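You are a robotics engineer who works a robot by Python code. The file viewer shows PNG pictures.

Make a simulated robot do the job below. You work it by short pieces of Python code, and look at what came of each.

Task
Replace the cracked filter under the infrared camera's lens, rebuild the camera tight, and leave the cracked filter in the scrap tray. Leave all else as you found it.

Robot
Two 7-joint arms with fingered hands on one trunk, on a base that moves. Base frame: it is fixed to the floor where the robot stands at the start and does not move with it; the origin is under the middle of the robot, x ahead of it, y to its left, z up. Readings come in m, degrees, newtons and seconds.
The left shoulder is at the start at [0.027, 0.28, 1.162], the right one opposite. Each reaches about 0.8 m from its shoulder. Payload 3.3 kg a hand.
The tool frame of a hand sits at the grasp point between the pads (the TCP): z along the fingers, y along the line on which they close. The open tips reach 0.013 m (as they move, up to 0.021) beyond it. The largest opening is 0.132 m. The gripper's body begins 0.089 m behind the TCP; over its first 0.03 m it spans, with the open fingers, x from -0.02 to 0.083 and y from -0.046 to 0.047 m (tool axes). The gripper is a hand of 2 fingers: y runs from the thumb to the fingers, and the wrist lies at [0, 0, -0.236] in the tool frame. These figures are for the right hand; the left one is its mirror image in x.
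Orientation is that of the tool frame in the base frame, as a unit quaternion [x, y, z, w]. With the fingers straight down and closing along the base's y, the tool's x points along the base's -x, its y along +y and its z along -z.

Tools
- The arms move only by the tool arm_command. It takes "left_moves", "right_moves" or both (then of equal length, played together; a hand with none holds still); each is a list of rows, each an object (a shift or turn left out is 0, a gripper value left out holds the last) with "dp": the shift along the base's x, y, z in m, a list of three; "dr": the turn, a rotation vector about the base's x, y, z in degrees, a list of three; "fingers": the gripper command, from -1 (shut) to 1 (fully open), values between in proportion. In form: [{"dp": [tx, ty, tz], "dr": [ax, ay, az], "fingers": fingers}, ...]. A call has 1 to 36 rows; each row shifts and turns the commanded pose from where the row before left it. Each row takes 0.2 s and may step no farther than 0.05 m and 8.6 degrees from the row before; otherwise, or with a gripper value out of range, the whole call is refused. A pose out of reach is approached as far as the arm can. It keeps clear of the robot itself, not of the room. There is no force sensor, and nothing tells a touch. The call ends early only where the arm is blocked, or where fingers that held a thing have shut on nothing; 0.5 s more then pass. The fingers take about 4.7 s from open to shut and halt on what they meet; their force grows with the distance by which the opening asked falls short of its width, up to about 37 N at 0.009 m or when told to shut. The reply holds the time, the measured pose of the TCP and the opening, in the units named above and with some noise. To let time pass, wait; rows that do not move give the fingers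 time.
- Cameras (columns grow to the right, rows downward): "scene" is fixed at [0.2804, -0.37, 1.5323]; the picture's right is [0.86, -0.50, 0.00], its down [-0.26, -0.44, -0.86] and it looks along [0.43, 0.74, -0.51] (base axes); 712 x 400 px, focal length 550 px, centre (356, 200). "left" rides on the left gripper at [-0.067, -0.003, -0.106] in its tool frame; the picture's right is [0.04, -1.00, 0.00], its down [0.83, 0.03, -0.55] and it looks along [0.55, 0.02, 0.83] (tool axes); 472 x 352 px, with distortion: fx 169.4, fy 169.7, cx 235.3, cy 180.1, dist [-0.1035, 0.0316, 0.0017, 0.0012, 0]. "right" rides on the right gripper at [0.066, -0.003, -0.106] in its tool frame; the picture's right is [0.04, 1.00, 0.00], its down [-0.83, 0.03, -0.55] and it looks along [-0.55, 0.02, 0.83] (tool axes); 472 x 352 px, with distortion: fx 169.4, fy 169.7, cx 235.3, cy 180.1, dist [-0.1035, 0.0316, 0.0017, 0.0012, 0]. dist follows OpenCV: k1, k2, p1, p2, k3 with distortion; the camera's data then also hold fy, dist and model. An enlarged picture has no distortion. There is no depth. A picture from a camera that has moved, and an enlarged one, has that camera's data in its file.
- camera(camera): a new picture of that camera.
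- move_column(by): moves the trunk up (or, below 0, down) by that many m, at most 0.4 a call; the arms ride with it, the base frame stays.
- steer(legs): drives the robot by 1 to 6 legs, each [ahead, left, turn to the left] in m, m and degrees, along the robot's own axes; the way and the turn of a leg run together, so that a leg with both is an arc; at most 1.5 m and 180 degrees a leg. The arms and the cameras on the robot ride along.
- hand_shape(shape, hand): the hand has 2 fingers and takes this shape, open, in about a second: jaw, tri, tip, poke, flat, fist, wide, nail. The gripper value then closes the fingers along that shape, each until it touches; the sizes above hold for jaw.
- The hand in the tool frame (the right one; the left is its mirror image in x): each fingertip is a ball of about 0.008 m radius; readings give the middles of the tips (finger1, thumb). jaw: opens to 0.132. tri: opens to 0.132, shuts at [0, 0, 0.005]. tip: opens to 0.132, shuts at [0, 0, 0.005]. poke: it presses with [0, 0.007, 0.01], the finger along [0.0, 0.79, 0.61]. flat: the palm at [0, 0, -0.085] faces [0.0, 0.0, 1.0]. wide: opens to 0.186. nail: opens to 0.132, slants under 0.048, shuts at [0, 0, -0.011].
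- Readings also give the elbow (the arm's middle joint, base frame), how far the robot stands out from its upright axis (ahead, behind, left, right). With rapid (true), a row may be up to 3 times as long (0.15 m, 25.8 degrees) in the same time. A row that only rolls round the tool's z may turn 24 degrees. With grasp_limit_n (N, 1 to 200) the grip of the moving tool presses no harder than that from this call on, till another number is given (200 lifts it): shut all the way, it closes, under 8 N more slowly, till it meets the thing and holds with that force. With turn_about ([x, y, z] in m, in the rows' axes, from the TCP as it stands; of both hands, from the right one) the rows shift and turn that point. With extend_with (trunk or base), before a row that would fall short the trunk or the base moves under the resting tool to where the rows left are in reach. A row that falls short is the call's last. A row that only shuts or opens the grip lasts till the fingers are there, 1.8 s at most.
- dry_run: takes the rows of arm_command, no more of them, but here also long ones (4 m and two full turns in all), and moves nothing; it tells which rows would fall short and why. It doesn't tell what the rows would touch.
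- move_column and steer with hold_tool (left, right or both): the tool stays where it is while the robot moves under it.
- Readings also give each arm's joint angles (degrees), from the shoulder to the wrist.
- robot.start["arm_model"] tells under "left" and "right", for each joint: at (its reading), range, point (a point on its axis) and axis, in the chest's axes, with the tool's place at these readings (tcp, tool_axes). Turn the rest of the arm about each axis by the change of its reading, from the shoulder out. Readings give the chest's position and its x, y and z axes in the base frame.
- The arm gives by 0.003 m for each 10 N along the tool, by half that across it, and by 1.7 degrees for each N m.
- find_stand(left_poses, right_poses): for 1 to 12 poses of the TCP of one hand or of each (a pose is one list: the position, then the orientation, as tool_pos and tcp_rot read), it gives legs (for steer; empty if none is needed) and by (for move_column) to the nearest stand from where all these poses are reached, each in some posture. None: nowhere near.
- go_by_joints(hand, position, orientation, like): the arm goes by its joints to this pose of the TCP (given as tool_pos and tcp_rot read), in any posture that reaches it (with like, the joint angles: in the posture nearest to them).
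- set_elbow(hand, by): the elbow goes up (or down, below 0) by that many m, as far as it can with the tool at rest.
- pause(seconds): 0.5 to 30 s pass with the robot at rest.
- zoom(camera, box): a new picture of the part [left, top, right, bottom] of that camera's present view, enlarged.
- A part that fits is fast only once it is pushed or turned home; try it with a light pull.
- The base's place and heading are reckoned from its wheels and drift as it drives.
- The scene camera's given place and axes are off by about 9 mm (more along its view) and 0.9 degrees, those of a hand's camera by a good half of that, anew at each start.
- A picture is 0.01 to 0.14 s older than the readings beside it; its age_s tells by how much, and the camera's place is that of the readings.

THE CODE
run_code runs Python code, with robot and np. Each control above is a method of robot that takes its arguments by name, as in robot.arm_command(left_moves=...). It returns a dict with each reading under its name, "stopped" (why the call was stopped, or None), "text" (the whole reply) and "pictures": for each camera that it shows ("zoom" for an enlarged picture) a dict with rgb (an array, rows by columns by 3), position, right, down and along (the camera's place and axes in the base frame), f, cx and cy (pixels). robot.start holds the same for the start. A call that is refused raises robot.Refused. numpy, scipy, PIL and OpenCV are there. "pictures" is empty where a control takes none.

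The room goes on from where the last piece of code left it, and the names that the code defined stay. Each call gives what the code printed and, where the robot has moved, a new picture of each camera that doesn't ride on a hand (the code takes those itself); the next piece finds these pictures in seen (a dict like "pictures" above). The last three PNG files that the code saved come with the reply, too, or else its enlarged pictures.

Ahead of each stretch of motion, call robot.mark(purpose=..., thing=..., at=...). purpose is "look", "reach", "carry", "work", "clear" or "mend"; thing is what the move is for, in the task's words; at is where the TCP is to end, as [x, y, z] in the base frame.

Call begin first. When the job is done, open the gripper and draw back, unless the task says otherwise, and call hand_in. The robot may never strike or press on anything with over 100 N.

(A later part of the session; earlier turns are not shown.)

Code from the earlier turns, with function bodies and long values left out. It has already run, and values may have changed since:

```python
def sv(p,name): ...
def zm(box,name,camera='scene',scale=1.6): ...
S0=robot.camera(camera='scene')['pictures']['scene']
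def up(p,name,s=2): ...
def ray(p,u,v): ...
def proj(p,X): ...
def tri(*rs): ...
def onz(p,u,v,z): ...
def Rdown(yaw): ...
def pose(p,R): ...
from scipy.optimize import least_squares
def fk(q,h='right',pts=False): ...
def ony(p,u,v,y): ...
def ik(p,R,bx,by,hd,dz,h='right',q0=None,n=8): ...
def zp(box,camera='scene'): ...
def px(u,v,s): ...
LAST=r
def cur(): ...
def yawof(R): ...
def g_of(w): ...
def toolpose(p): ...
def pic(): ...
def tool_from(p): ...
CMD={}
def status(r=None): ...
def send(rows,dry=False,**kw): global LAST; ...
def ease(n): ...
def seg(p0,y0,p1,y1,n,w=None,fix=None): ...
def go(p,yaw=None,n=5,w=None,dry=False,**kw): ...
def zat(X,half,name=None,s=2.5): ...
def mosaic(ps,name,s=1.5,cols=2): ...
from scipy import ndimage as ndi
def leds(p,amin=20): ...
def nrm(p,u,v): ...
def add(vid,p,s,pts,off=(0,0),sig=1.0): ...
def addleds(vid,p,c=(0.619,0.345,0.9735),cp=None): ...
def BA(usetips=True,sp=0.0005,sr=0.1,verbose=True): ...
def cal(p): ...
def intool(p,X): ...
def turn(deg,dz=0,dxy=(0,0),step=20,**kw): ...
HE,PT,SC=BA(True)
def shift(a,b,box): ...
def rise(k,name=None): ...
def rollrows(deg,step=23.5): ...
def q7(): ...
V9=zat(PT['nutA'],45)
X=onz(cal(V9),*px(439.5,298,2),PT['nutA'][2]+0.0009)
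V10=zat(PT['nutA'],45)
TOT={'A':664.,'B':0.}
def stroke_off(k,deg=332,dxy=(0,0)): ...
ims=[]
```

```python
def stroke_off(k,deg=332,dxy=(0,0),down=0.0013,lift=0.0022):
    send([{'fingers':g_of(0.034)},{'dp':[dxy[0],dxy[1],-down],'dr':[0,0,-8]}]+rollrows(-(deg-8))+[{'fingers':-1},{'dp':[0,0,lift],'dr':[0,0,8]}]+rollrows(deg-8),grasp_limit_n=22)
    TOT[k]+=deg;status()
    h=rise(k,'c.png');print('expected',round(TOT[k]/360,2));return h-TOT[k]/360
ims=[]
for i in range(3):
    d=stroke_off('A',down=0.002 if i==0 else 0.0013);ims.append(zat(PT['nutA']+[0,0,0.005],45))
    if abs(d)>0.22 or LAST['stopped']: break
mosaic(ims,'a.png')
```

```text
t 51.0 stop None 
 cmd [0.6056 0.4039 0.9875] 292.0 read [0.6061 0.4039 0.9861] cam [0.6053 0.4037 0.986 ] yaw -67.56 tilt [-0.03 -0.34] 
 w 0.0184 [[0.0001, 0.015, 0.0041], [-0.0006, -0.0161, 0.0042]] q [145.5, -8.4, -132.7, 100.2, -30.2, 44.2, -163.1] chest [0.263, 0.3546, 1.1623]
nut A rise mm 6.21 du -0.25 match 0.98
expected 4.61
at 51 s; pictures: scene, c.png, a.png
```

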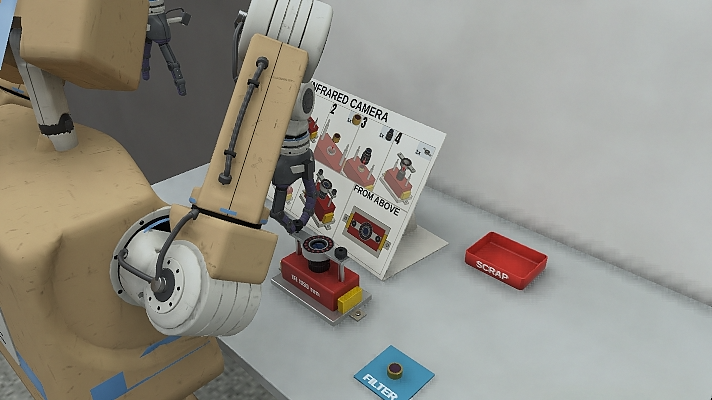

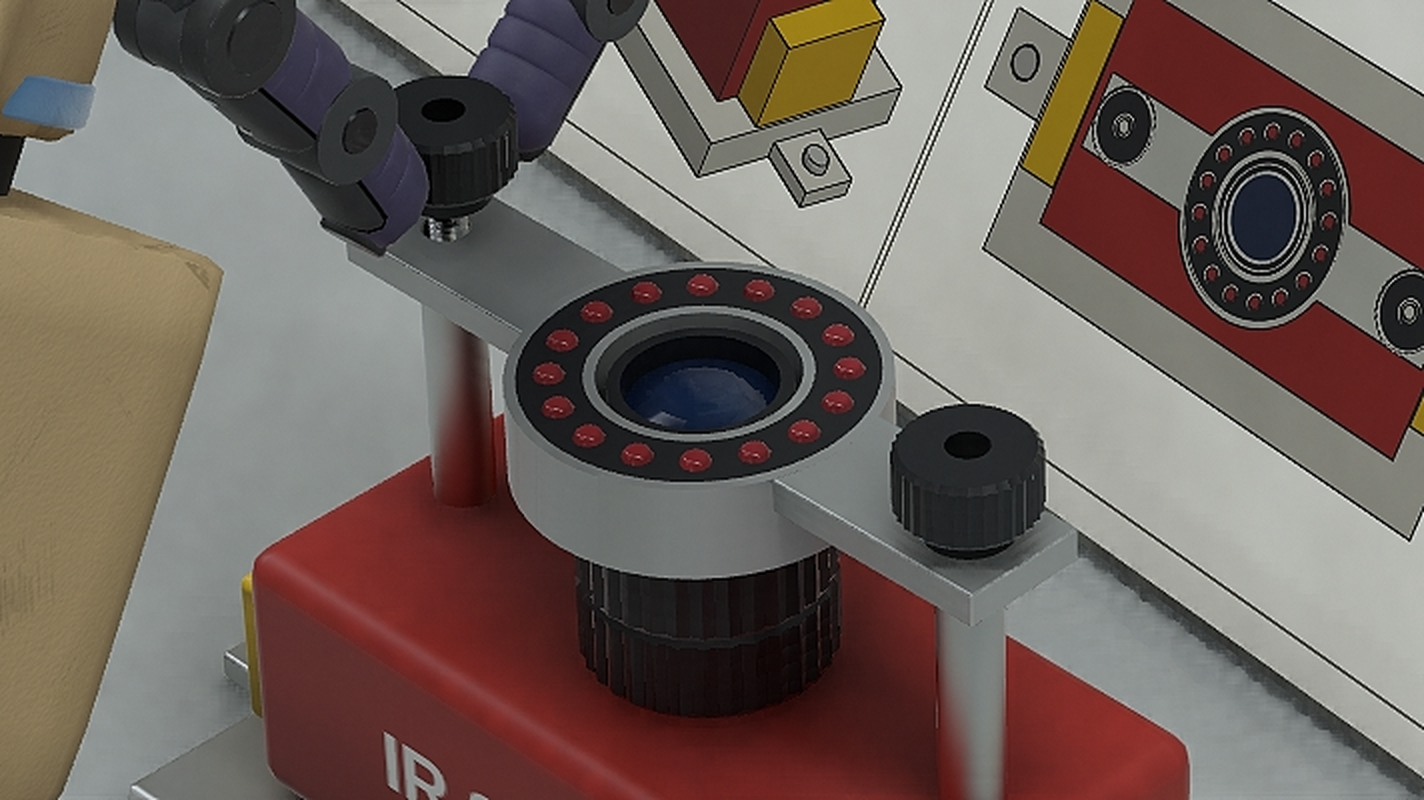

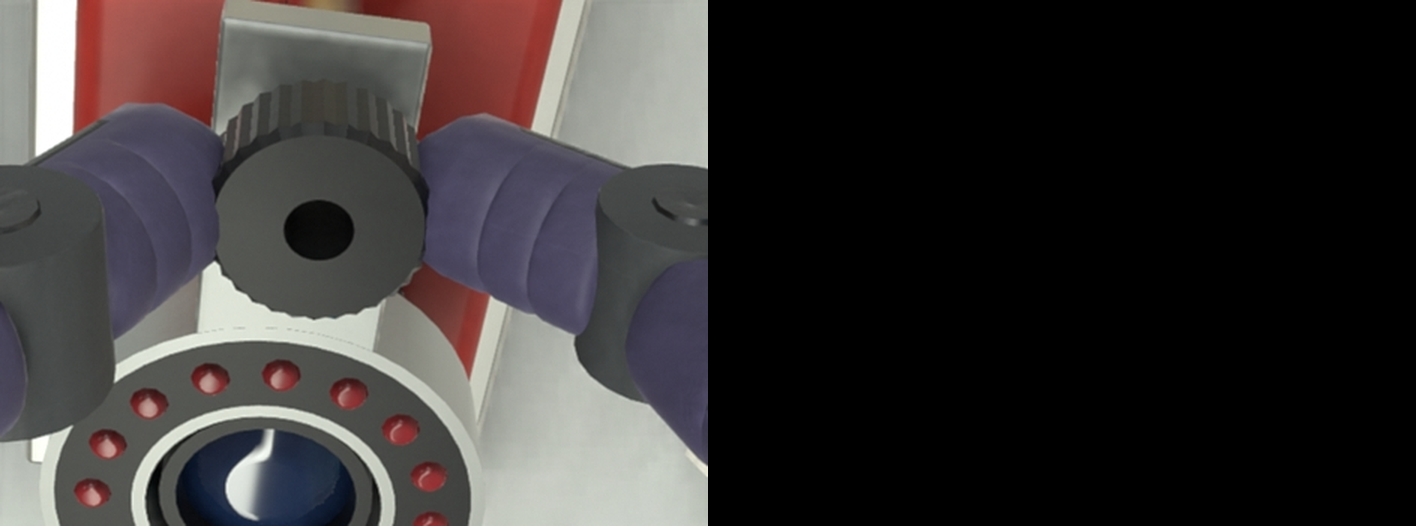

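```python
from scipy.interpolate import PchipInterpolator
th=np.radians(16.5);EX=np.array([np.cos(th),np.sin(th),0]);EY=np.array([-np.sin(th),np.cos(th),0]);EZ=np.array([0,0,1.])
def TP(ex,ey,z): return EX*ex+EY*ey+EZ*z
def path(wps):
    # wps: (rows to get there, position, yaw, opening or None); smooth, no overshoot
    t=np.cumsum([0]+[w[0] for w in wps]);Y=np.array([np.r_[CMD['p'],CMD['yaw']]]+[np.r_[w[1],w[2]] for w in wps])
    tt=np.r_[-1,t,t[-1]+1];YY=np.vstack([Y[0],Y,Y[-1]]);k=np.arange(t[-1]+1)
    P=PchipInterpolator(tt,YY[:,:3])(k);yw=np.interp(k,t,Y[:,3]);rows=[]
    for i in range(t[-1]):
        row={'dp':[float(x) for x in P[i+1]-P[i]],'dr':[0,0,float(yw[i+1]-yw[i])]}
        w=wps[int(np.searchsorted(t,i,side='right'))-1]
        if len(w)>3 and w[3] is not None: row['fingers']=g_of(w[3])
        rows.append(row)
    assert max(np.linalg.norm(r['dp']) for r in rows)<0.05 and max(abs(r['dr'][2]) for r in rows)<8.6
    return rows
PARK={'A':TP(0.775,-0.025,0.86),'B':TP(0.775,-0.072,0.86),'br':TP(0.75,-0.185,0.86),'lens':TP(0.705,0.008,0.86)}
FREE_A=CMD['p'].copy();p0=CMD['p'].copy();pa_=PARK['A']
rows=path([(4,p0+[0,0,0.018],292),(4,p0*0.95+pa_*0.05+[0,0,0.05],258),(13,np.r_[(p0*0.12+pa_*0.88)[:2],0.99],148),(5,pa_+[0,0,0.055],106.5),(3,pa_+[0,0,0.024],106.5)])
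print(np.array([p0+np.sum([r['dp'] for r in rows[:i+1]],0) for i in range(len(rows))]))
send(rows,dry=True)
```

```text
[[0.6056 0.4039 0.9893]
 [0.6056 0.4039 0.9939]
 [0.6056 0.4039 0.9997]
 [0.6056 0.4039 1.0055]
 [0.6062 0.403  1.0125]
 [0.6079 0.4006 1.021 ]
 [0.6102 0.3973 1.0281]
 [0.6128 0.3935 1.0311]
 [0.6168 0.3878 1.0308]
 [0.6231 0.3787 1.03  ]
 [0.6313 0.3669 1.0286]
 [0.6411 0.3529 1.0268]
 [0.652  0.3373 1.0244]
 [0.6636 0.3206 1.0216]
 [0.6755 0.3034 1.0183]
 [0.6875 0.2862 1.0145]
 [0.699  0.2697 1.0104]
 [0.7097 0.2544 1.0058]
 [0.7191 0.2408 1.0009]
 [0.727  0.2295 0.9956]
 [0.7328 0.2211 0.99  ]
 [0.7377 0.2141 0.9804]
 [0.7423 0.2074 0.9652]
 [0.7463 0.2017 0.9473]
 [0.7491 0.1976 0.9296]
 [0.7502 0.1961 0.915 ]
 [0.7502 0.1961 0.9016]
 [0.7502 0.1961 0.8894]
 [0.7502 0.1961 0.884 ]]
every row is in reach
right fingertips at the last pose, as now bent (base frame): [[0.735, 0.191, 0.88], [0.765, 0.2, 0.88]]
at 51 s; pictures: scene
```

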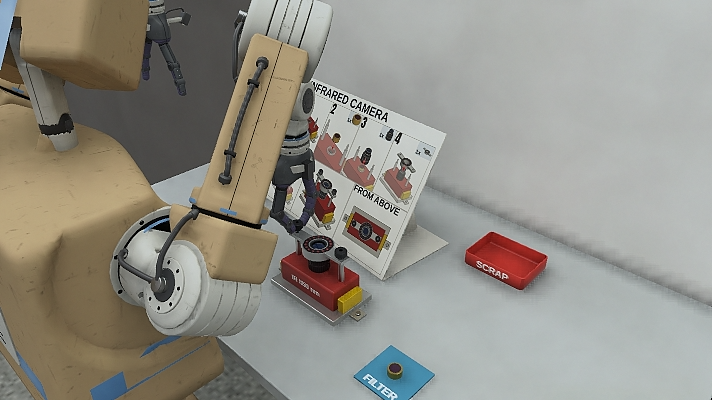

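```python
def onplane(p,u,v,n,c):
    o,d=ray(p,u,v);return o+d*(c-o@n)/(d@n)
def tc(X): return np.array([X@EX,X@EY,X[2]])
Sc=cal(S0);sb=onz(Sc,382.5,279,0.86);st=onplane(Sc,446,133.5,EY,sb@EY);print(tc(sb),tc(st))
for n,(u,v) in dict(FL=(465.5,249),FR=(523,277),BR=(547.5,257),BL=(491,231)).items(): print(n,tc(onz(Sc,u,v,0.89)))
slope=(st@EX-sb@EX)/(st[2]-sb[2]);print('sheet ex at z1.10',sb@EX+slope*0.24)
if sb@EX+slope*0.24>0.865:
    robot.mark(purpose='carry',thing='left thumb nut',at=[float(x) for x in pa_+[0,0,0.015]])
    send(rows);status()
    N1=zat(CMD['p'],45,'a.png',2)
    def zs(X,name=None,s=2,half=59.5):
        u,v=proj(cal(S0),X)[0];hh=half*400/712;u=np.clip(u,half,712-half);v=np.clip(v,hh,400-hh);p=zp([u-half,v-hh,u+half,v+hh])
        if name: up(p,name,s)
        return p
    NS=zs(pa_+[0,0,0.015],'b.png')
```

```text
[0.8007 0.0977 0.86  ] [0.9733 0.0977 1.109 ]
FL [0.9566 0.016  0.89  ]
FR [ 0.9561 -0.1107  0.89  ]
BR [ 1.0444 -0.1146  0.89  ]
BL [1.0467 0.0133 0.89  ]
sheet ex at z1.10 0.9670767157283644
t 57.7 stop None 
 cmd [0.7502 0.1961 0.884 ] 106.5 read [0.7508 0.1953 0.8837] cam [0.7497 0.1948 0.8828] yaw 106.46 tilt [-0.01 -0.15] 
 w 0.0184 [[0.0001, 0.015, 0.0041], [-0.0006, -0.0161, 0.0042]] q [116.4, 31.9, -125.2, 94.3, -66.9, 18.6, -29.3] chest [0.2618, 0.3526, 1.1613]
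at 58 s; pictures: scene, a.png, b.png
```

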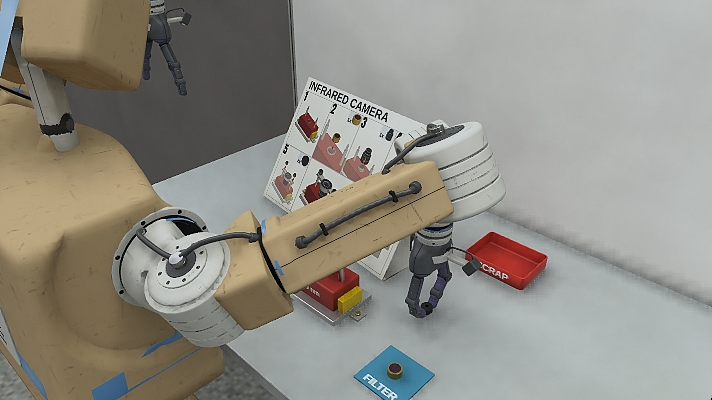

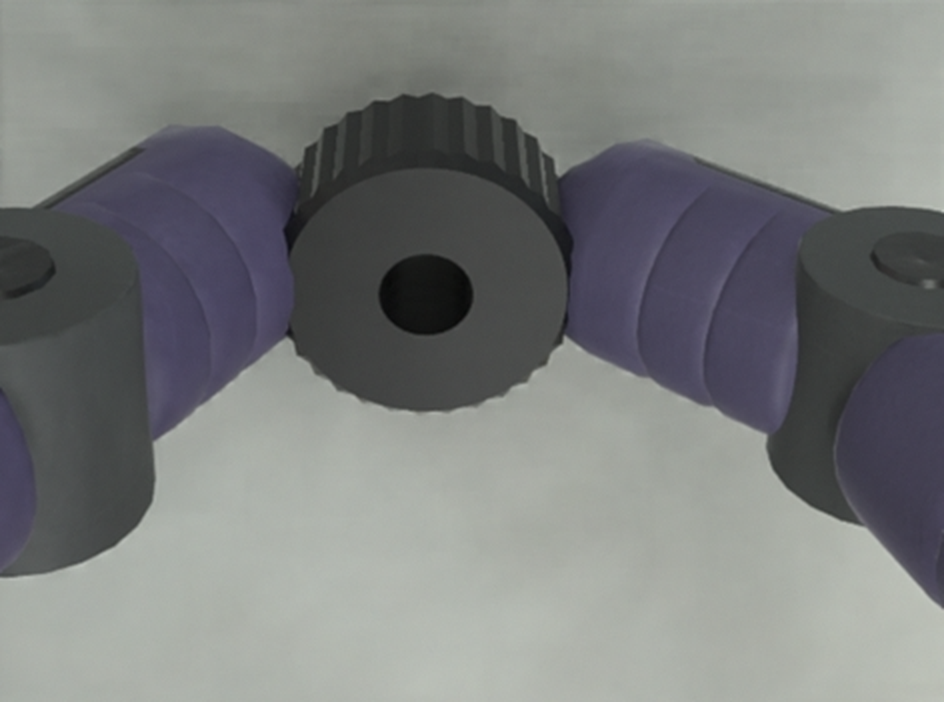

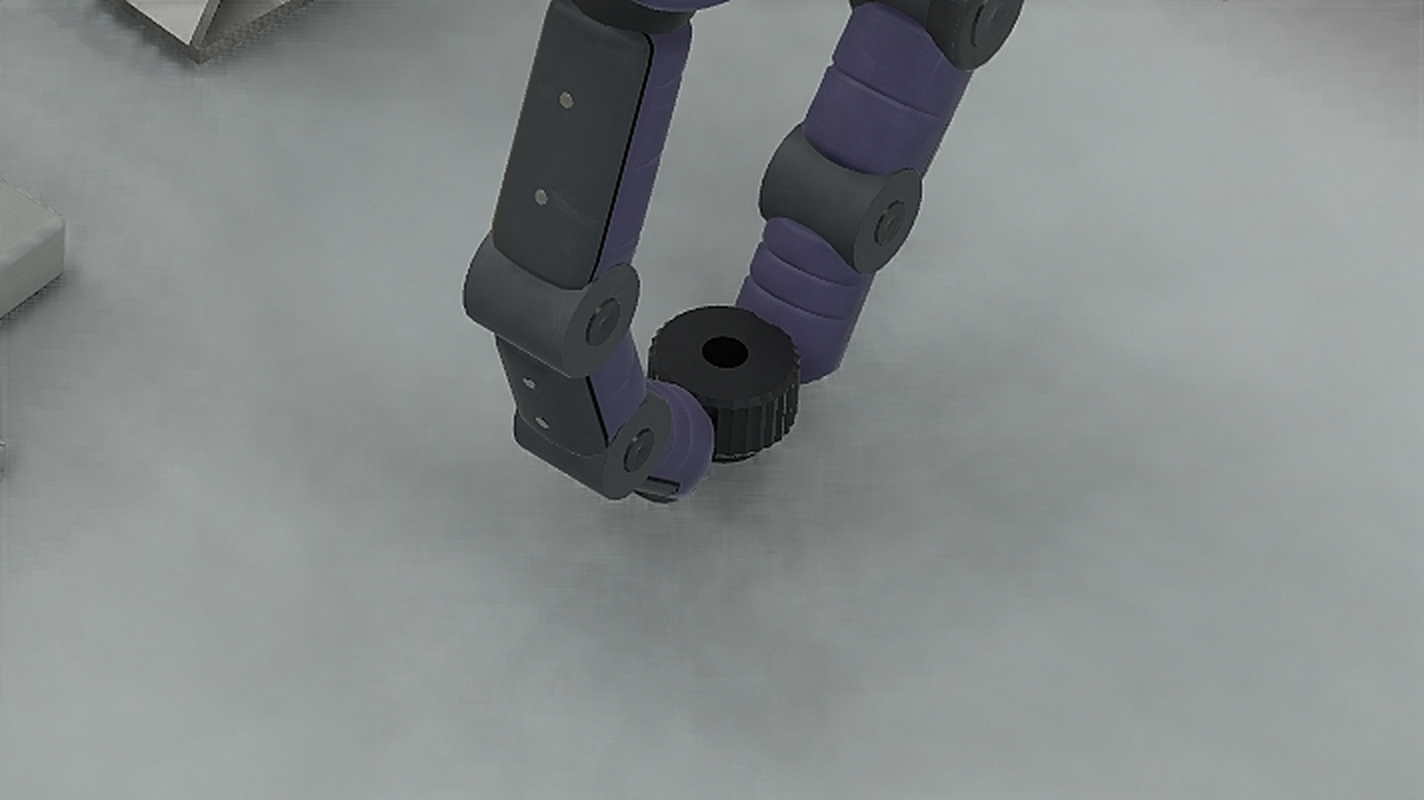

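```python
X,e=tri(ray(cal(N1),*px(426,294,2)),ray(cal(NS),*px(725,352,2)));print(X,e,intool(N1,X))
dz=float(np.clip(0.8755-X[2],-0.0105,-0.007));print(dz)
go(CMD['p']+[0,0,dz],n=3);status()
N2=zat(CMD['p'],45);NS2=zs(pa_+[0,0,0.015])
robot.mark(purpose='clear',thing='left thumb nut',at=[float(x) for x in CMD['p']])
send([{'fingers':g_of(0.036)}]);status()
SET={'A':(CMD['p'].copy(),CMD['yaw'])}
N3=zat(CMD['p'],45);NS3=zs(pa_+[0,0,0.015]);mosaic([N2,N3],'a.png');mosaic([NS2,NS3],'b.png',1)
```

```text
[0.7502 0.1943 0.8859] [4.726987724420115e-05, 4.726987724407361e-05] [ 0.0007 -0.0003 -0.003 ]
-0.010360522703466213
t 58.6 stop None 
 cmd [0.7502 0.1961 0.8736] 106.5 read [0.75   0.1949 0.8744] cam [0.7496 0.1959 0.8722] yaw 106.46 tilt [ 0.03 -0.19] 
 w 0.0184 [[0.0001, 0.015, 0.0041], [-0.0006, -0.0161, 0.0042]] q [115.0, 31.8, -125.4, 94.1, -66.1, 17.5, -29.2] chest [0.2619, 0.3526, 1.1613]
t 59.7 stop None 
 cmd [0.7502 0.1961 0.8736] 106.5 read [0.7499 0.1949 0.8748] cam [0.7495 0.1959 0.8726] yaw 106.46 tilt [ 0.04 -0.18] 
 w 0.0388 [[-0.0005, 0.0268, 0.005], [-0.0004, -0.0254, 0.0034]] q [115.0, 31.9, -125.3, 94.2, -66.1, 17.5, -29.2] chest [0.2618, 0.3526, 1.1613]
at 60 s; pictures: scene, a.png, b.png
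```

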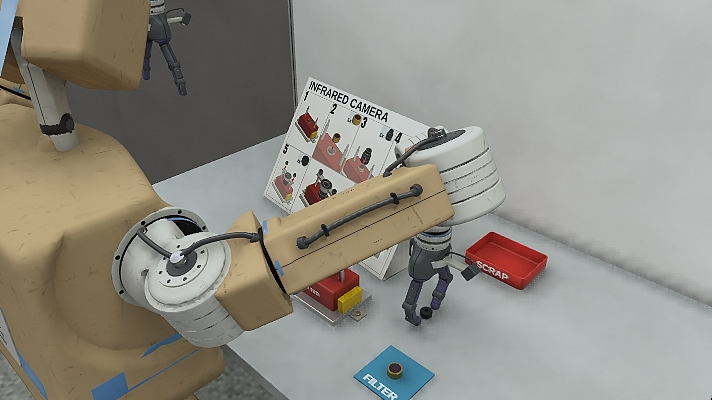

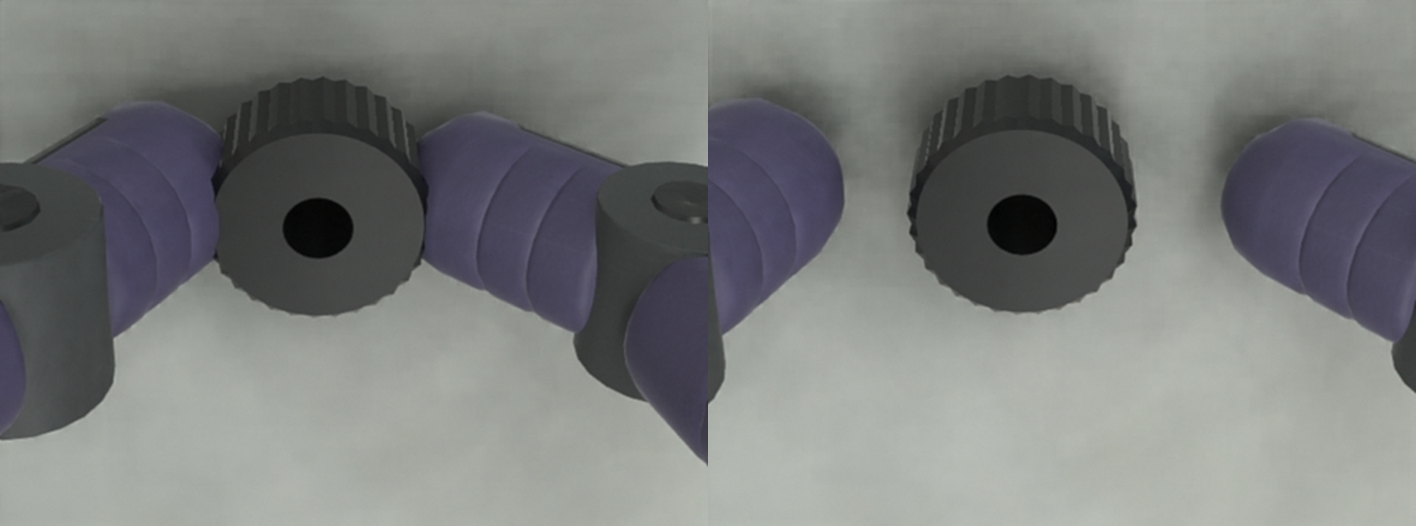

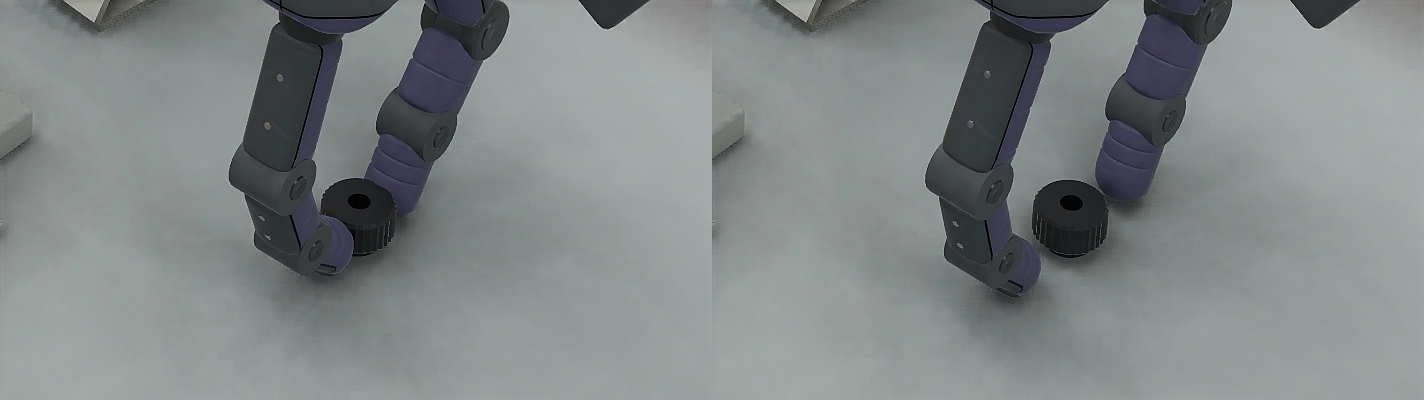

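```python
OFF=np.array([0.0005,0.0006,0.0008])
pB=PT['nutB']+OFF+[0,0,-0.0013];p0=CMD['p'].copy()
robot.mark(purpose='reach',thing='right thumb nut',at=[float(x) for x in pB])
rows=path([(3,p0+[0,0,0.04],90),(5,np.r_[(p0*0.8+pB*0.2)[:2],0.99],48),(5,np.r_[(p0*0.2+pB*0.8)[:2],1.025],6),(3,pB+[0,0,0.028],-19),(4,pB,-50)])
send(rows);status()
V=zat(PT['nutB'],45,'a.png',2)
def fitcirc(p,c,r,n=EZ,rng=5,pol=0,arc=None,free='xy',it=3,thr=3):
    # fit a circle of known plane to the edges in picture p (calibrated)
    g=ndi.gaussian_filter(p['rgb'].astype(float),(0.8,0.8,0));c=np.array(c,float)
    a=np.radians(np.arange(0,360,4) if arc is None else np.arange(arc[0],arc[1],3));U=np.stack([np.cos(a),np.sin(a),0*a],1)
    for k in range(it):
        q=proj(p,c+r*U);t=proj(p,c+r*(U+0.01*np.cross(EZ,U)))-q;t/=np.linalg.norm(t,axis=1)[:,None];nn=np.stack([t[:,1],-t[:,0]],1)
        nn*=np.sign(np.sum(nn*(q-proj(p,c)),1))[:,None]
        s=np.arange(-rng,rng+.01,0.25);P=q[:,None]+nn[:,None]*s[None,:,None]
        I=np.stack([ndi.map_coordinates(g[...,ch],[P[...,1],P[...,0]],order=1,mode='nearest') for ch in range(3)],-1)
        D=np.gradient(I,axis=1)*4;D=np.linalg.norm(D,axis=2) if pol==0 else pol*D.mean(2)
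        j=D.argmax(1);ok=(D.max(1)>thr)&(j>0)&(j<len(s)-1);E=P[np.arange(len(a)),j][ok]
        W=np.array([onz(p,u,v,c[2]) for u,v in E])
        f=lambda x:np.linalg.norm(W[:,:2]-x[:2],axis=1)-(x[2] if 'r' in free else r)
        so=least_squares(f,[c[0],c[1],r],loss='cauchy',f_scale=0.0001,x_scale=0.001);c[:2]=so.x[:2]
        if 'r' in free: r=so.x[2]
        rng=max(3,rng*0.6)
    return c,r,int(np.sum(np.abs(so.fun)<0.0002)),len(a)
c,r_,ni,na=fitcirc(cal(V),PT['nutB'],0.0033,rng=12,free='xyr');print(c,r_,ni,na,intool(V,c))
```

```text
t 64.2 stop None 
 cmd [0.6371 0.2964 0.9819] -50.0 read [0.6358 0.2959 0.9825] cam [0.6357 0.297  0.9822] yaw -49.97 tilt [-0.29 -0.15] 
 w 0.0378 [[-0.0005, 0.0268, 0.005], [-0.0004, -0.0254, 0.0034]] q [128.4, 19.9, -109.1, 111.5, -71.7, 29.6, 157.9] chest [0.2613, 0.3531, 1.1616]
[0.6356 0.2962 0.9824] 0.003354878701248951 88 90 [-0.0006 -0.0006 -0.0002]
at 64 s; pictures: scene, a.png
```

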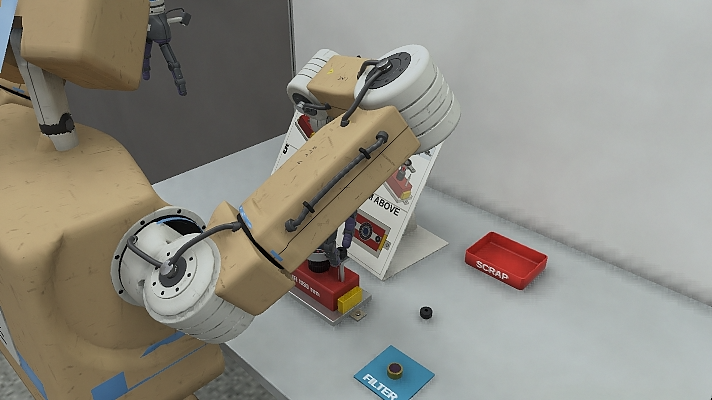

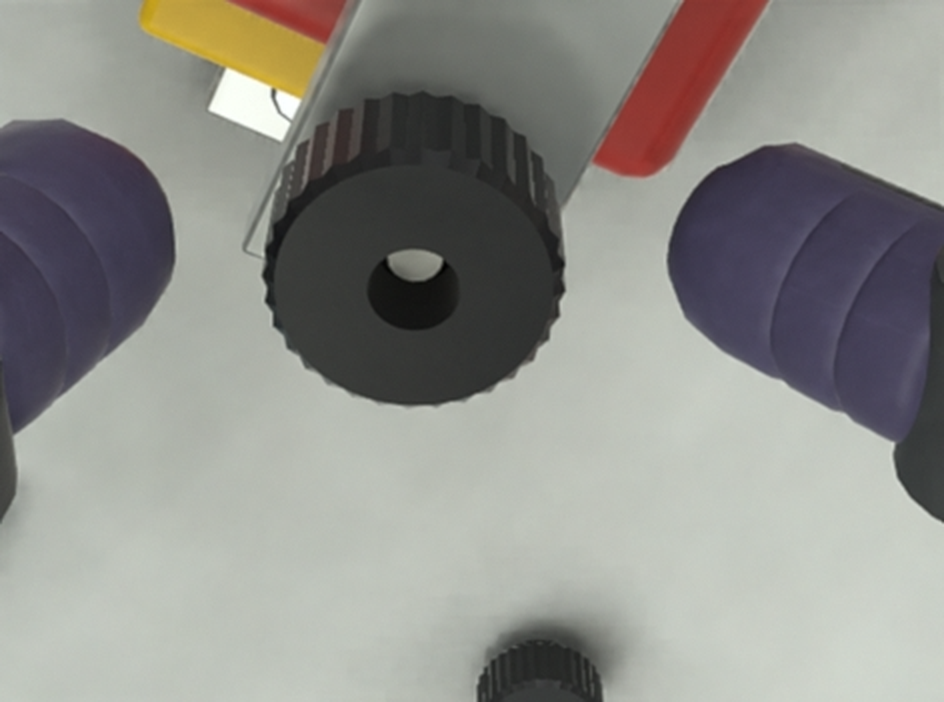

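```python
robot.mark(purpose='work',thing='right thumb nut',at=[0.637,0.296,0.987])
send([{'dp':[0,-0.0004,-0.0006],'fingers':-1},{'fingers':-1},{'dr':[0,0,8],'dp':[0,0,0.0009]}]+rollrows(326),grasp_limit_n=30);TOT['B']=334.;status()
h=rise('B','c.png');ims=[zat(PT['nutB'],45)]
if abs(h-0.93)<0.25:
    for i in range(3):
        d=stroke_off('B',deg=334,down=0.0,lift=0.0009);ims.append(zat(PT['nutB']+[0,0,0.002],45))
        if abs(d)>0.25 or LAST['stopped']: break
mosaic(ims,'a.png')
```

```text
t 69.0 stop None 
 cmd [0.6371 0.296  0.9822] 284.0 read [0.6361 0.2956 0.9822] cam [0.6374 0.2959 0.9817] yaw -75.72 tilt [-0.11 -0.26] 
 w 0.0192 [[0.0003, 0.0146, 0.0042], [-0.001, -0.0156, 0.003]] q [143.4, 12.5, -131.6, 114.2, -45.3, 35.2, -169.9] chest [0.2617, 0.353, 1.1627]
nut B rise mm 0.96 du 0.0 match 0.98
t 77.9 stop None 
 cmd [0.6371 0.296  0.9831] 284.0 read [0.6354 0.2957 0.9828] cam [0.6368 0.296  0.9821] yaw -75.41 tilt [-0.35 -0.42] 
 w 0.017 [[0.0006, 0.0158, 0.0036], [0.001, -0.0156, 0.0038]] q [142.5, 13.1, -130.2, 113.9, -47.2, 35.2, -170.7] chest [0.2621, 0.3532, 1.1624]
nut B rise mm 1.84 du 0.0 match 0.98
expected 1.86
t 86.8 stop None 
 cmd [0.6371 0.296  0.984 ] 284.0 read [0.6369 0.296  0.9846] cam [0.6367 0.2964 0.9832] yaw -75.35 tilt [-0.13 -0.09] 
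 w 0.018 [[0.0006, 0.0158, 0.0036], [0.0003, -0.0162, 0.0039]] q [142.7, 13.5, -129.9, 114.1, -47.4, 35.2, -170.8] chest [0.2626, 0.3529, 1.162]
nut B rise mm 2.81 du 0.0 match 0.99
expected 2.78
t 95.9 stop None 
 cmd [0.6371 0.296  0.9849] 284.0 read [0.6351 0.2945 0.9854] cam [0.6363 0.2962 0.9855] yaw -75.99 tilt [ 0.06 -0.32] 
 w 0.0181 [[0.0006, 0.0158, 0.0036], [-0.0002, -0.0149, 0.0039]] q [144.1, 12.7, -131.4, 114.6, -45.4, 35.5, -169.4] chest [0.263, 0.3532, 1.1611]
nut B rise mm 3.77 du 0.0 match 0.98
expected 3.71
at 96 s; pictures: scene, c.png, a.png
```

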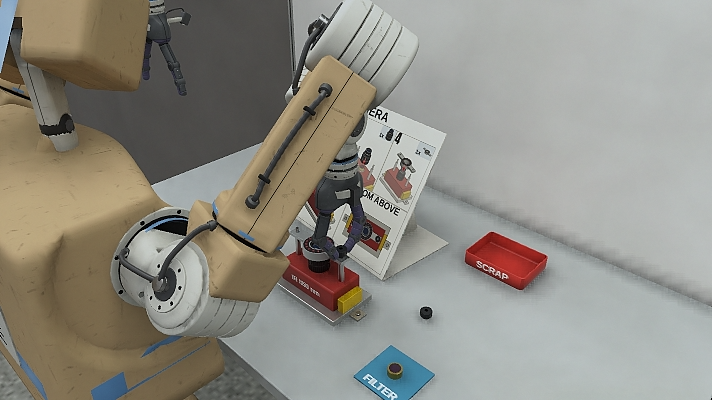

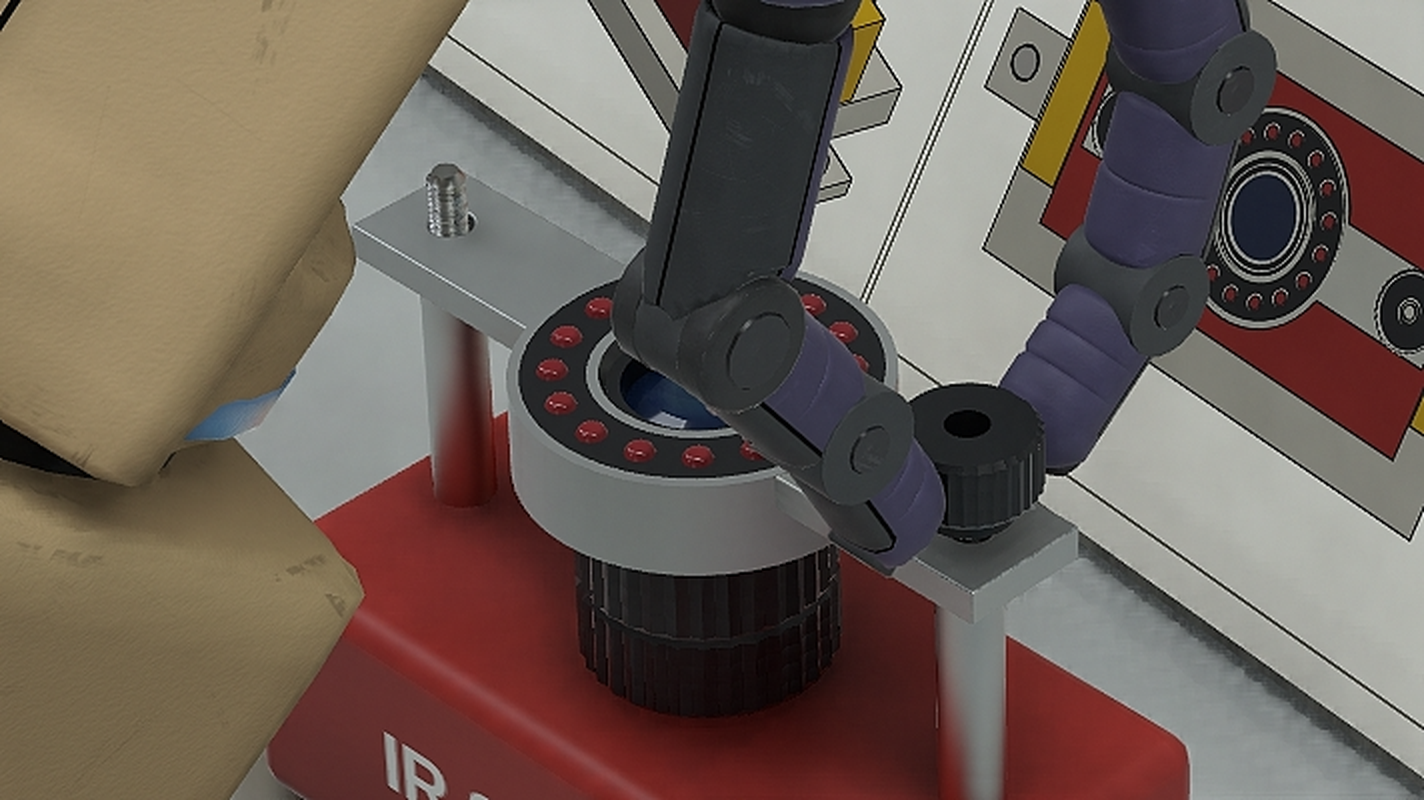

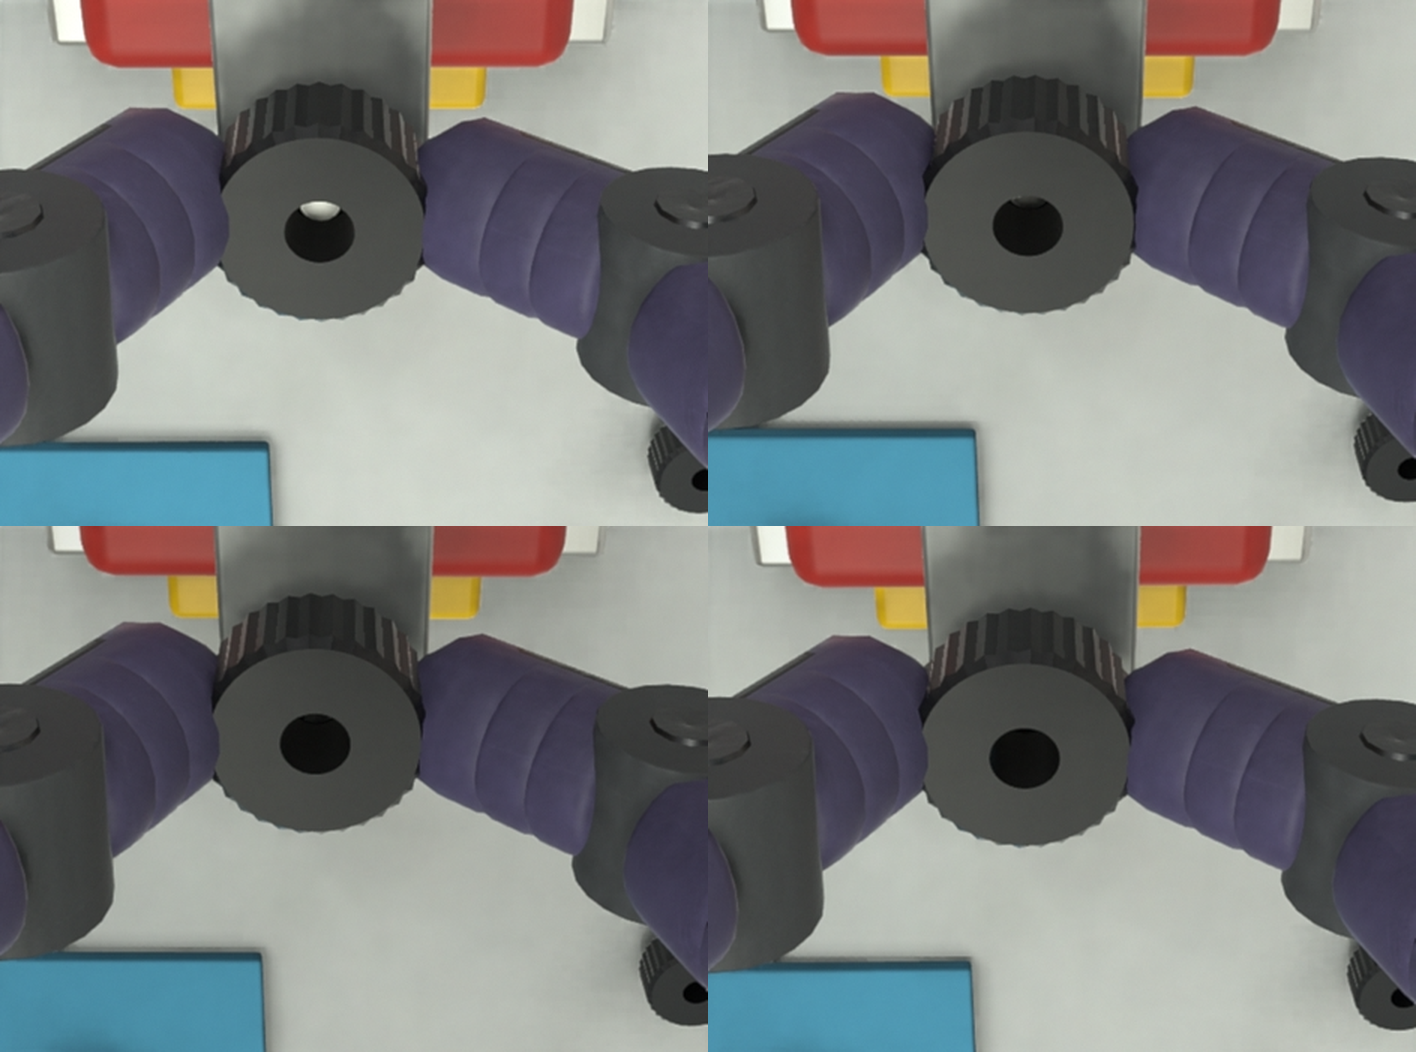

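```python
send([{'fingers':g_of(0.034)},{'dp':[0,0,0.0005],'dr':[0,0,-8]}]+rollrows(-326)+[{'fingers':-1},{'dp':[0,0,0.0022],'dr':[0,0,8]}]+rollrows(232),grasp_limit_n=20)
TOT['B']+=240;status();h=rise('B','c.png');print(TOT['B']/360)
V=zat(CMD['p'],45,'a.png',2)
```

```text
t 104.0 stop None 
 cmd [0.6371 0.296  0.9876] 190.0 read [0.6357 0.2951 0.9866] cam [0.636  0.2947 0.9862] yaw -169.53 tilt [-0.22 -0.02] 
 w 0.0181 [[0.0006, 0.0158, 0.0036], [-0.0002, -0.0149, 0.0039]] q [142.5, 14.3, -128.4, 114.1, -49.3, 35.5, -77.1] chest [0.263, 0.3535, 1.1608]
nut B rise mm 6.31 du 0.75 match 0.97
4.377777777777778
at 104 s; pictures: scene, c.png, a.png
```

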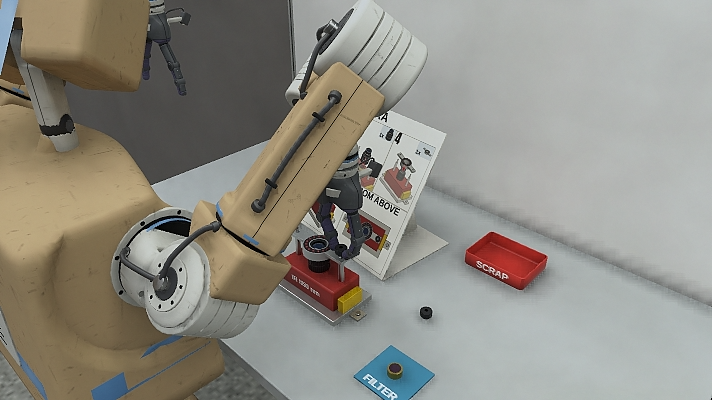

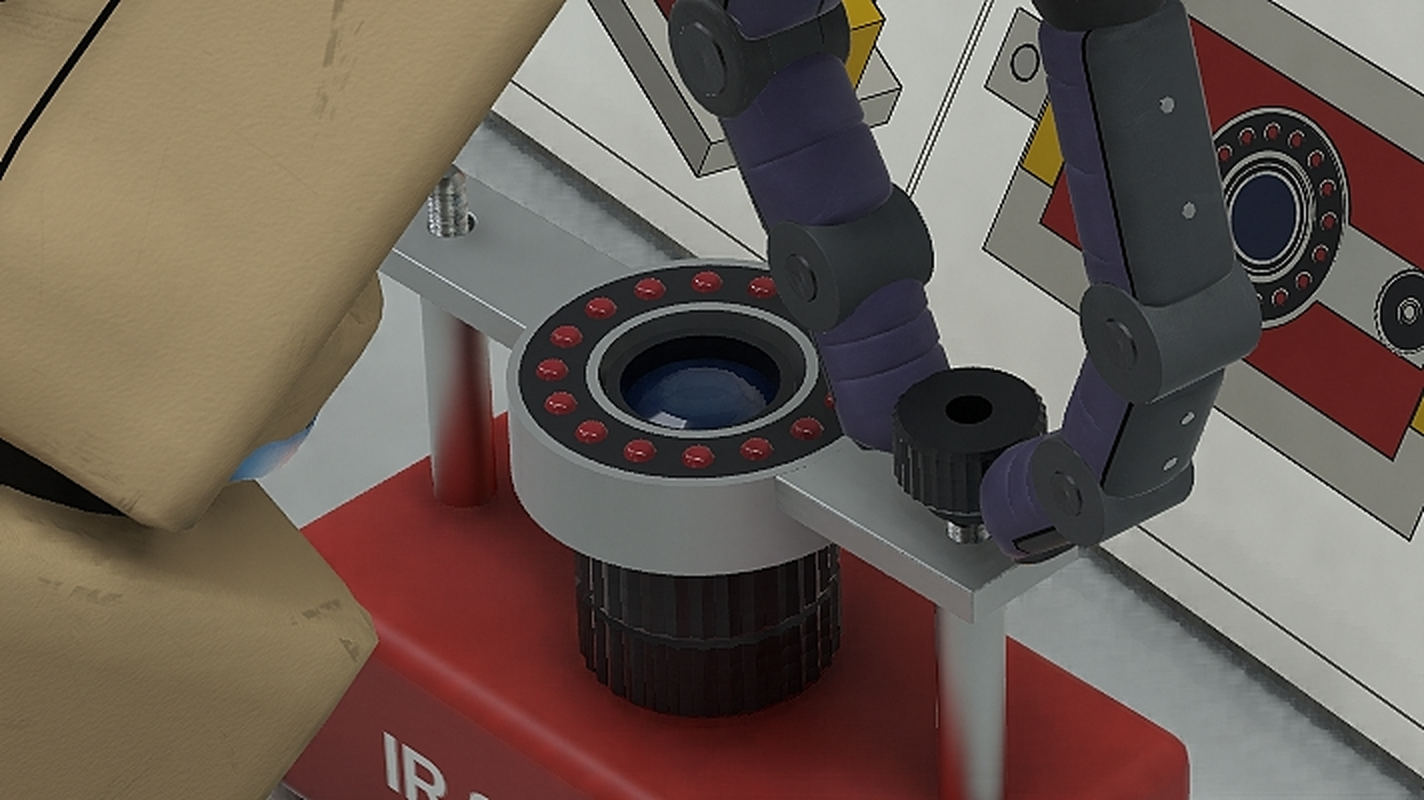

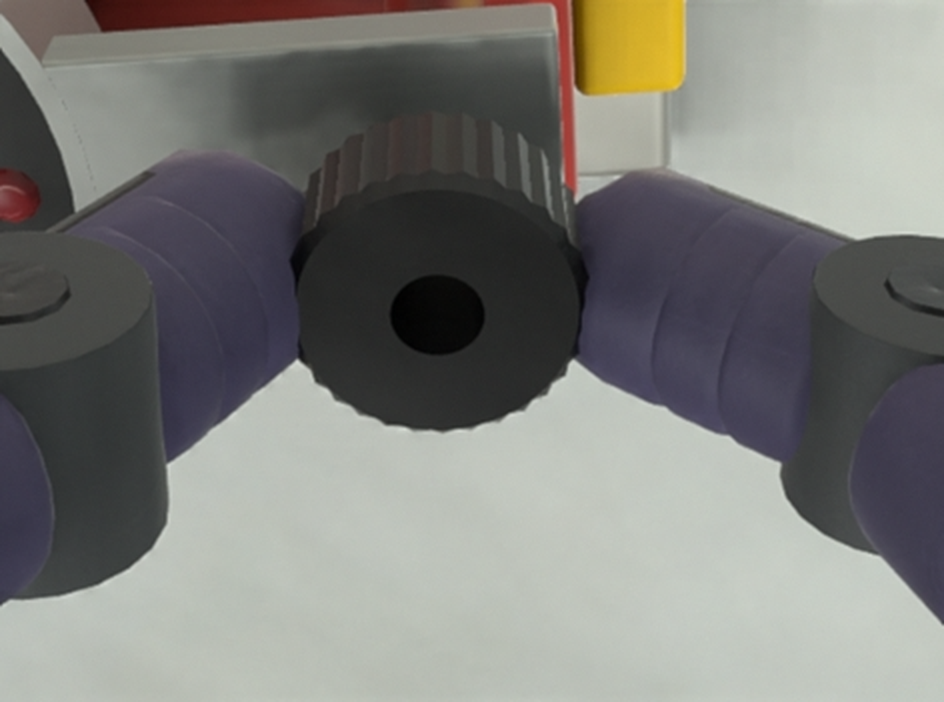

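```python
FREE_B=CMD['p'].copy();p0=CMD['p'].copy();pb_=PARK['B']
robot.mark(purpose='carry',thing='right thumb nut',at=[float(x) for x in pb_+[0,0,0.014]])
rows=path([(4,p0+[0,0,0.018],190),(2,np.r_[(p0*0.9+pb_*0.1)[:2],1.015],174),(5,np.r_[(p0*0.2+pb_*0.8)[:2],0.975],132),(3,pb_+[0,0,0.05],106.5),(5,pb_+[0,0,0.0138],106.5)])
send(rows);status()
N2=zat(CMD['p'],45);NS2=zs(pb_+[0,0,0.015])
c,r_,ni,na=fitcirc(cal(N2),tool_from(N2)[0]+[0,0,0.003],0.0033,rng=12,free='xyr');print(c,r_,ni,na,intool(N2,c))
mosaic([N2],'a.png',2,1);mosaic([NS2],'b.png',2,1)
```

```text
t 108.8 stop None 
 cmd [0.7635 0.1511 0.8738] 106.5 read [0.7636 0.149  0.8753] cam [0.7618 0.1491 0.8716] yaw 106.67 tilt [-0.13 -0.03] 
 w 0.0181 [[0.0006, 0.0158, 0.0036], [-0.0002, -0.0149, 0.0039]] q [116.4, 37.7, -128.1, 93.0, -66.6, 17.7, -36.9] chest [0.262, 0.3533, 1.1613]
[0.7619 0.1478 0.8746] 0.0032963757242072465 90 90 [ 0.0012  0.0003 -0.003 ]
at 109 s; pictures: scene, a.png, b.png
```

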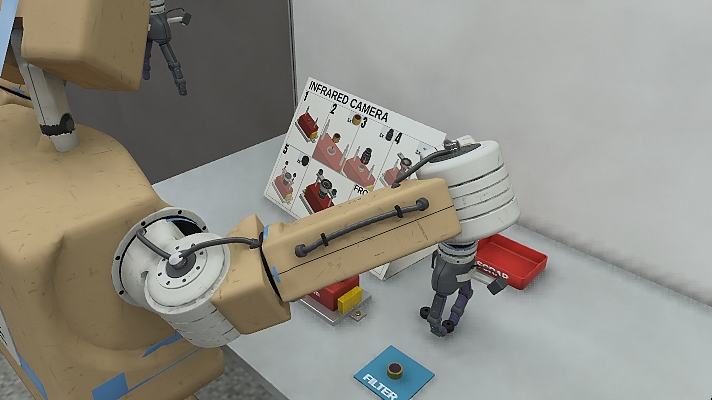

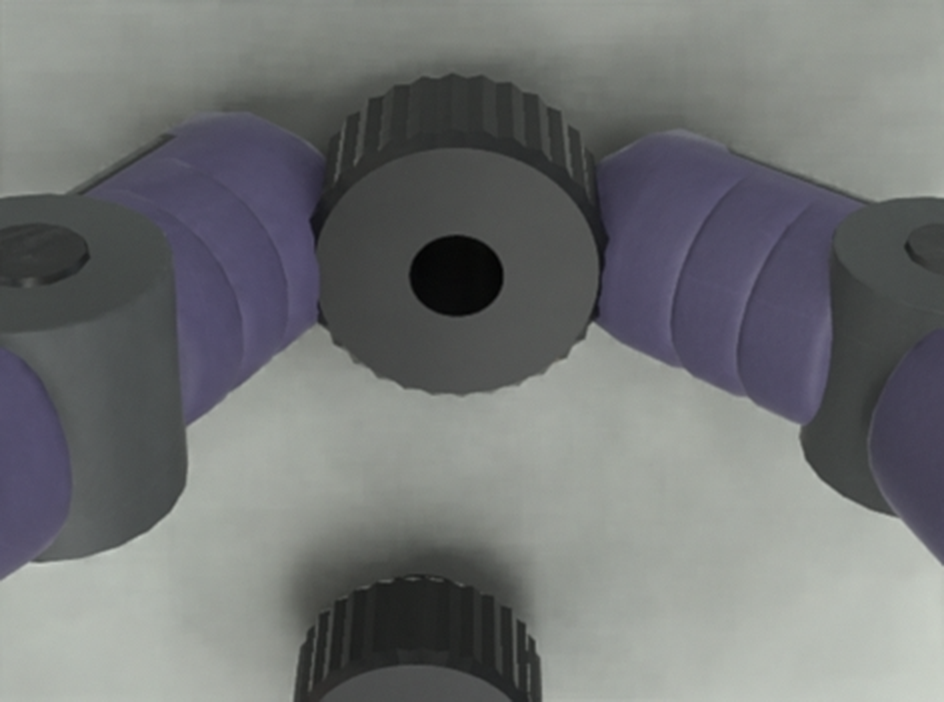

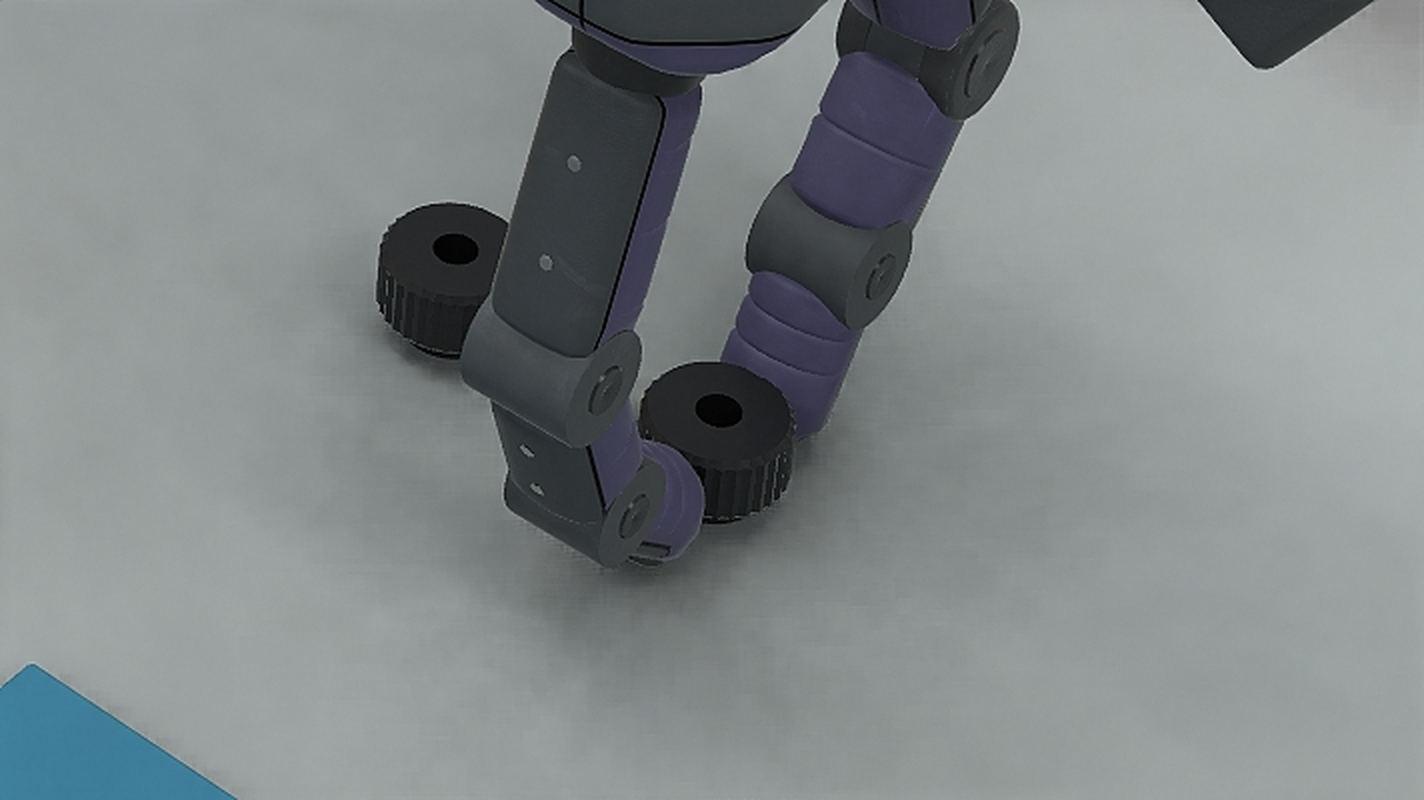

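```python
SET['B']=(CMD['p'].copy(),CMD['yaw'])
robot.mark(purpose='clear',thing='right thumb nut',at=[float(x) for x in CMD['p']])
send([{'fingers':g_of(0.036)}]);N3=zat(CMD['p'],45)
CEN=(PT['nutA']+PT['nutB'])/2;CEN[2]=0
pR=CEN+[0,0,0.9665]+OFF+[0.0004,0.0002,0];p0=CMD['p'].copy()
robot.mark(purpose='reach',thing='LED ring bridge',at=[float(x) for x in pR])
rows=path([(2,p0+[0,0,0.04],106.5,0.076),(3,np.r_[(p0*0.8+pR*0.2)[:2],1.0],106.5),(4,np.r_[(p0*0.2+pR*0.8)[:2],1.02],106.5),(2,pR+[0,0,0.03],106.5),(4,pR,106.5)])
send(rows);status()
B1=zat(PT['ring'],70,'a.png',2.5);up(pic(),'b.png')
for rr in (0.0261,0.0172,0.0152):
    c,r_,ni,na=fitcirc(cal(B1),CEN+[0,0,0.967],rr,rng=5,free='xyr');print(c,r_,ni,na,intool(B1,c))
CB1=zp([260,213,379,280]);up(CB1,'c.png')
```

```text
t 114.1 stop None 
 cmd [0.6215 0.3504 0.9673] 106.5 read [0.62   0.3503 0.9675] cam [0.6191 0.349  0.9662] yaw 106.76 tilt [-0.14 -0.2 ] 
 w 0.0783 [[0.0005, 0.0461, 0.0056], [0.0002, -0.046, 0.005]] q [126.9, 9.2, -110.1, 105.7, -67.1, 29.3, 6.8] chest [0.2623, 0.3525, 1.1612]
[0.6202 0.3487 0.967 ] 0.02725256248960197 90 90 [ 0.0007 -0.001  -0.0008]
[0.6203 0.3487 0.967 ] 0.017331779915907865 90 90 [ 0.0007 -0.001  -0.0008]
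[0.6203 0.3487 0.967 ] 0.01545459506228577 90 90 [ 0.0007 -0.001  -0.0008]
at 114 s; pictures: scene, a.png, b.png, c.png
```

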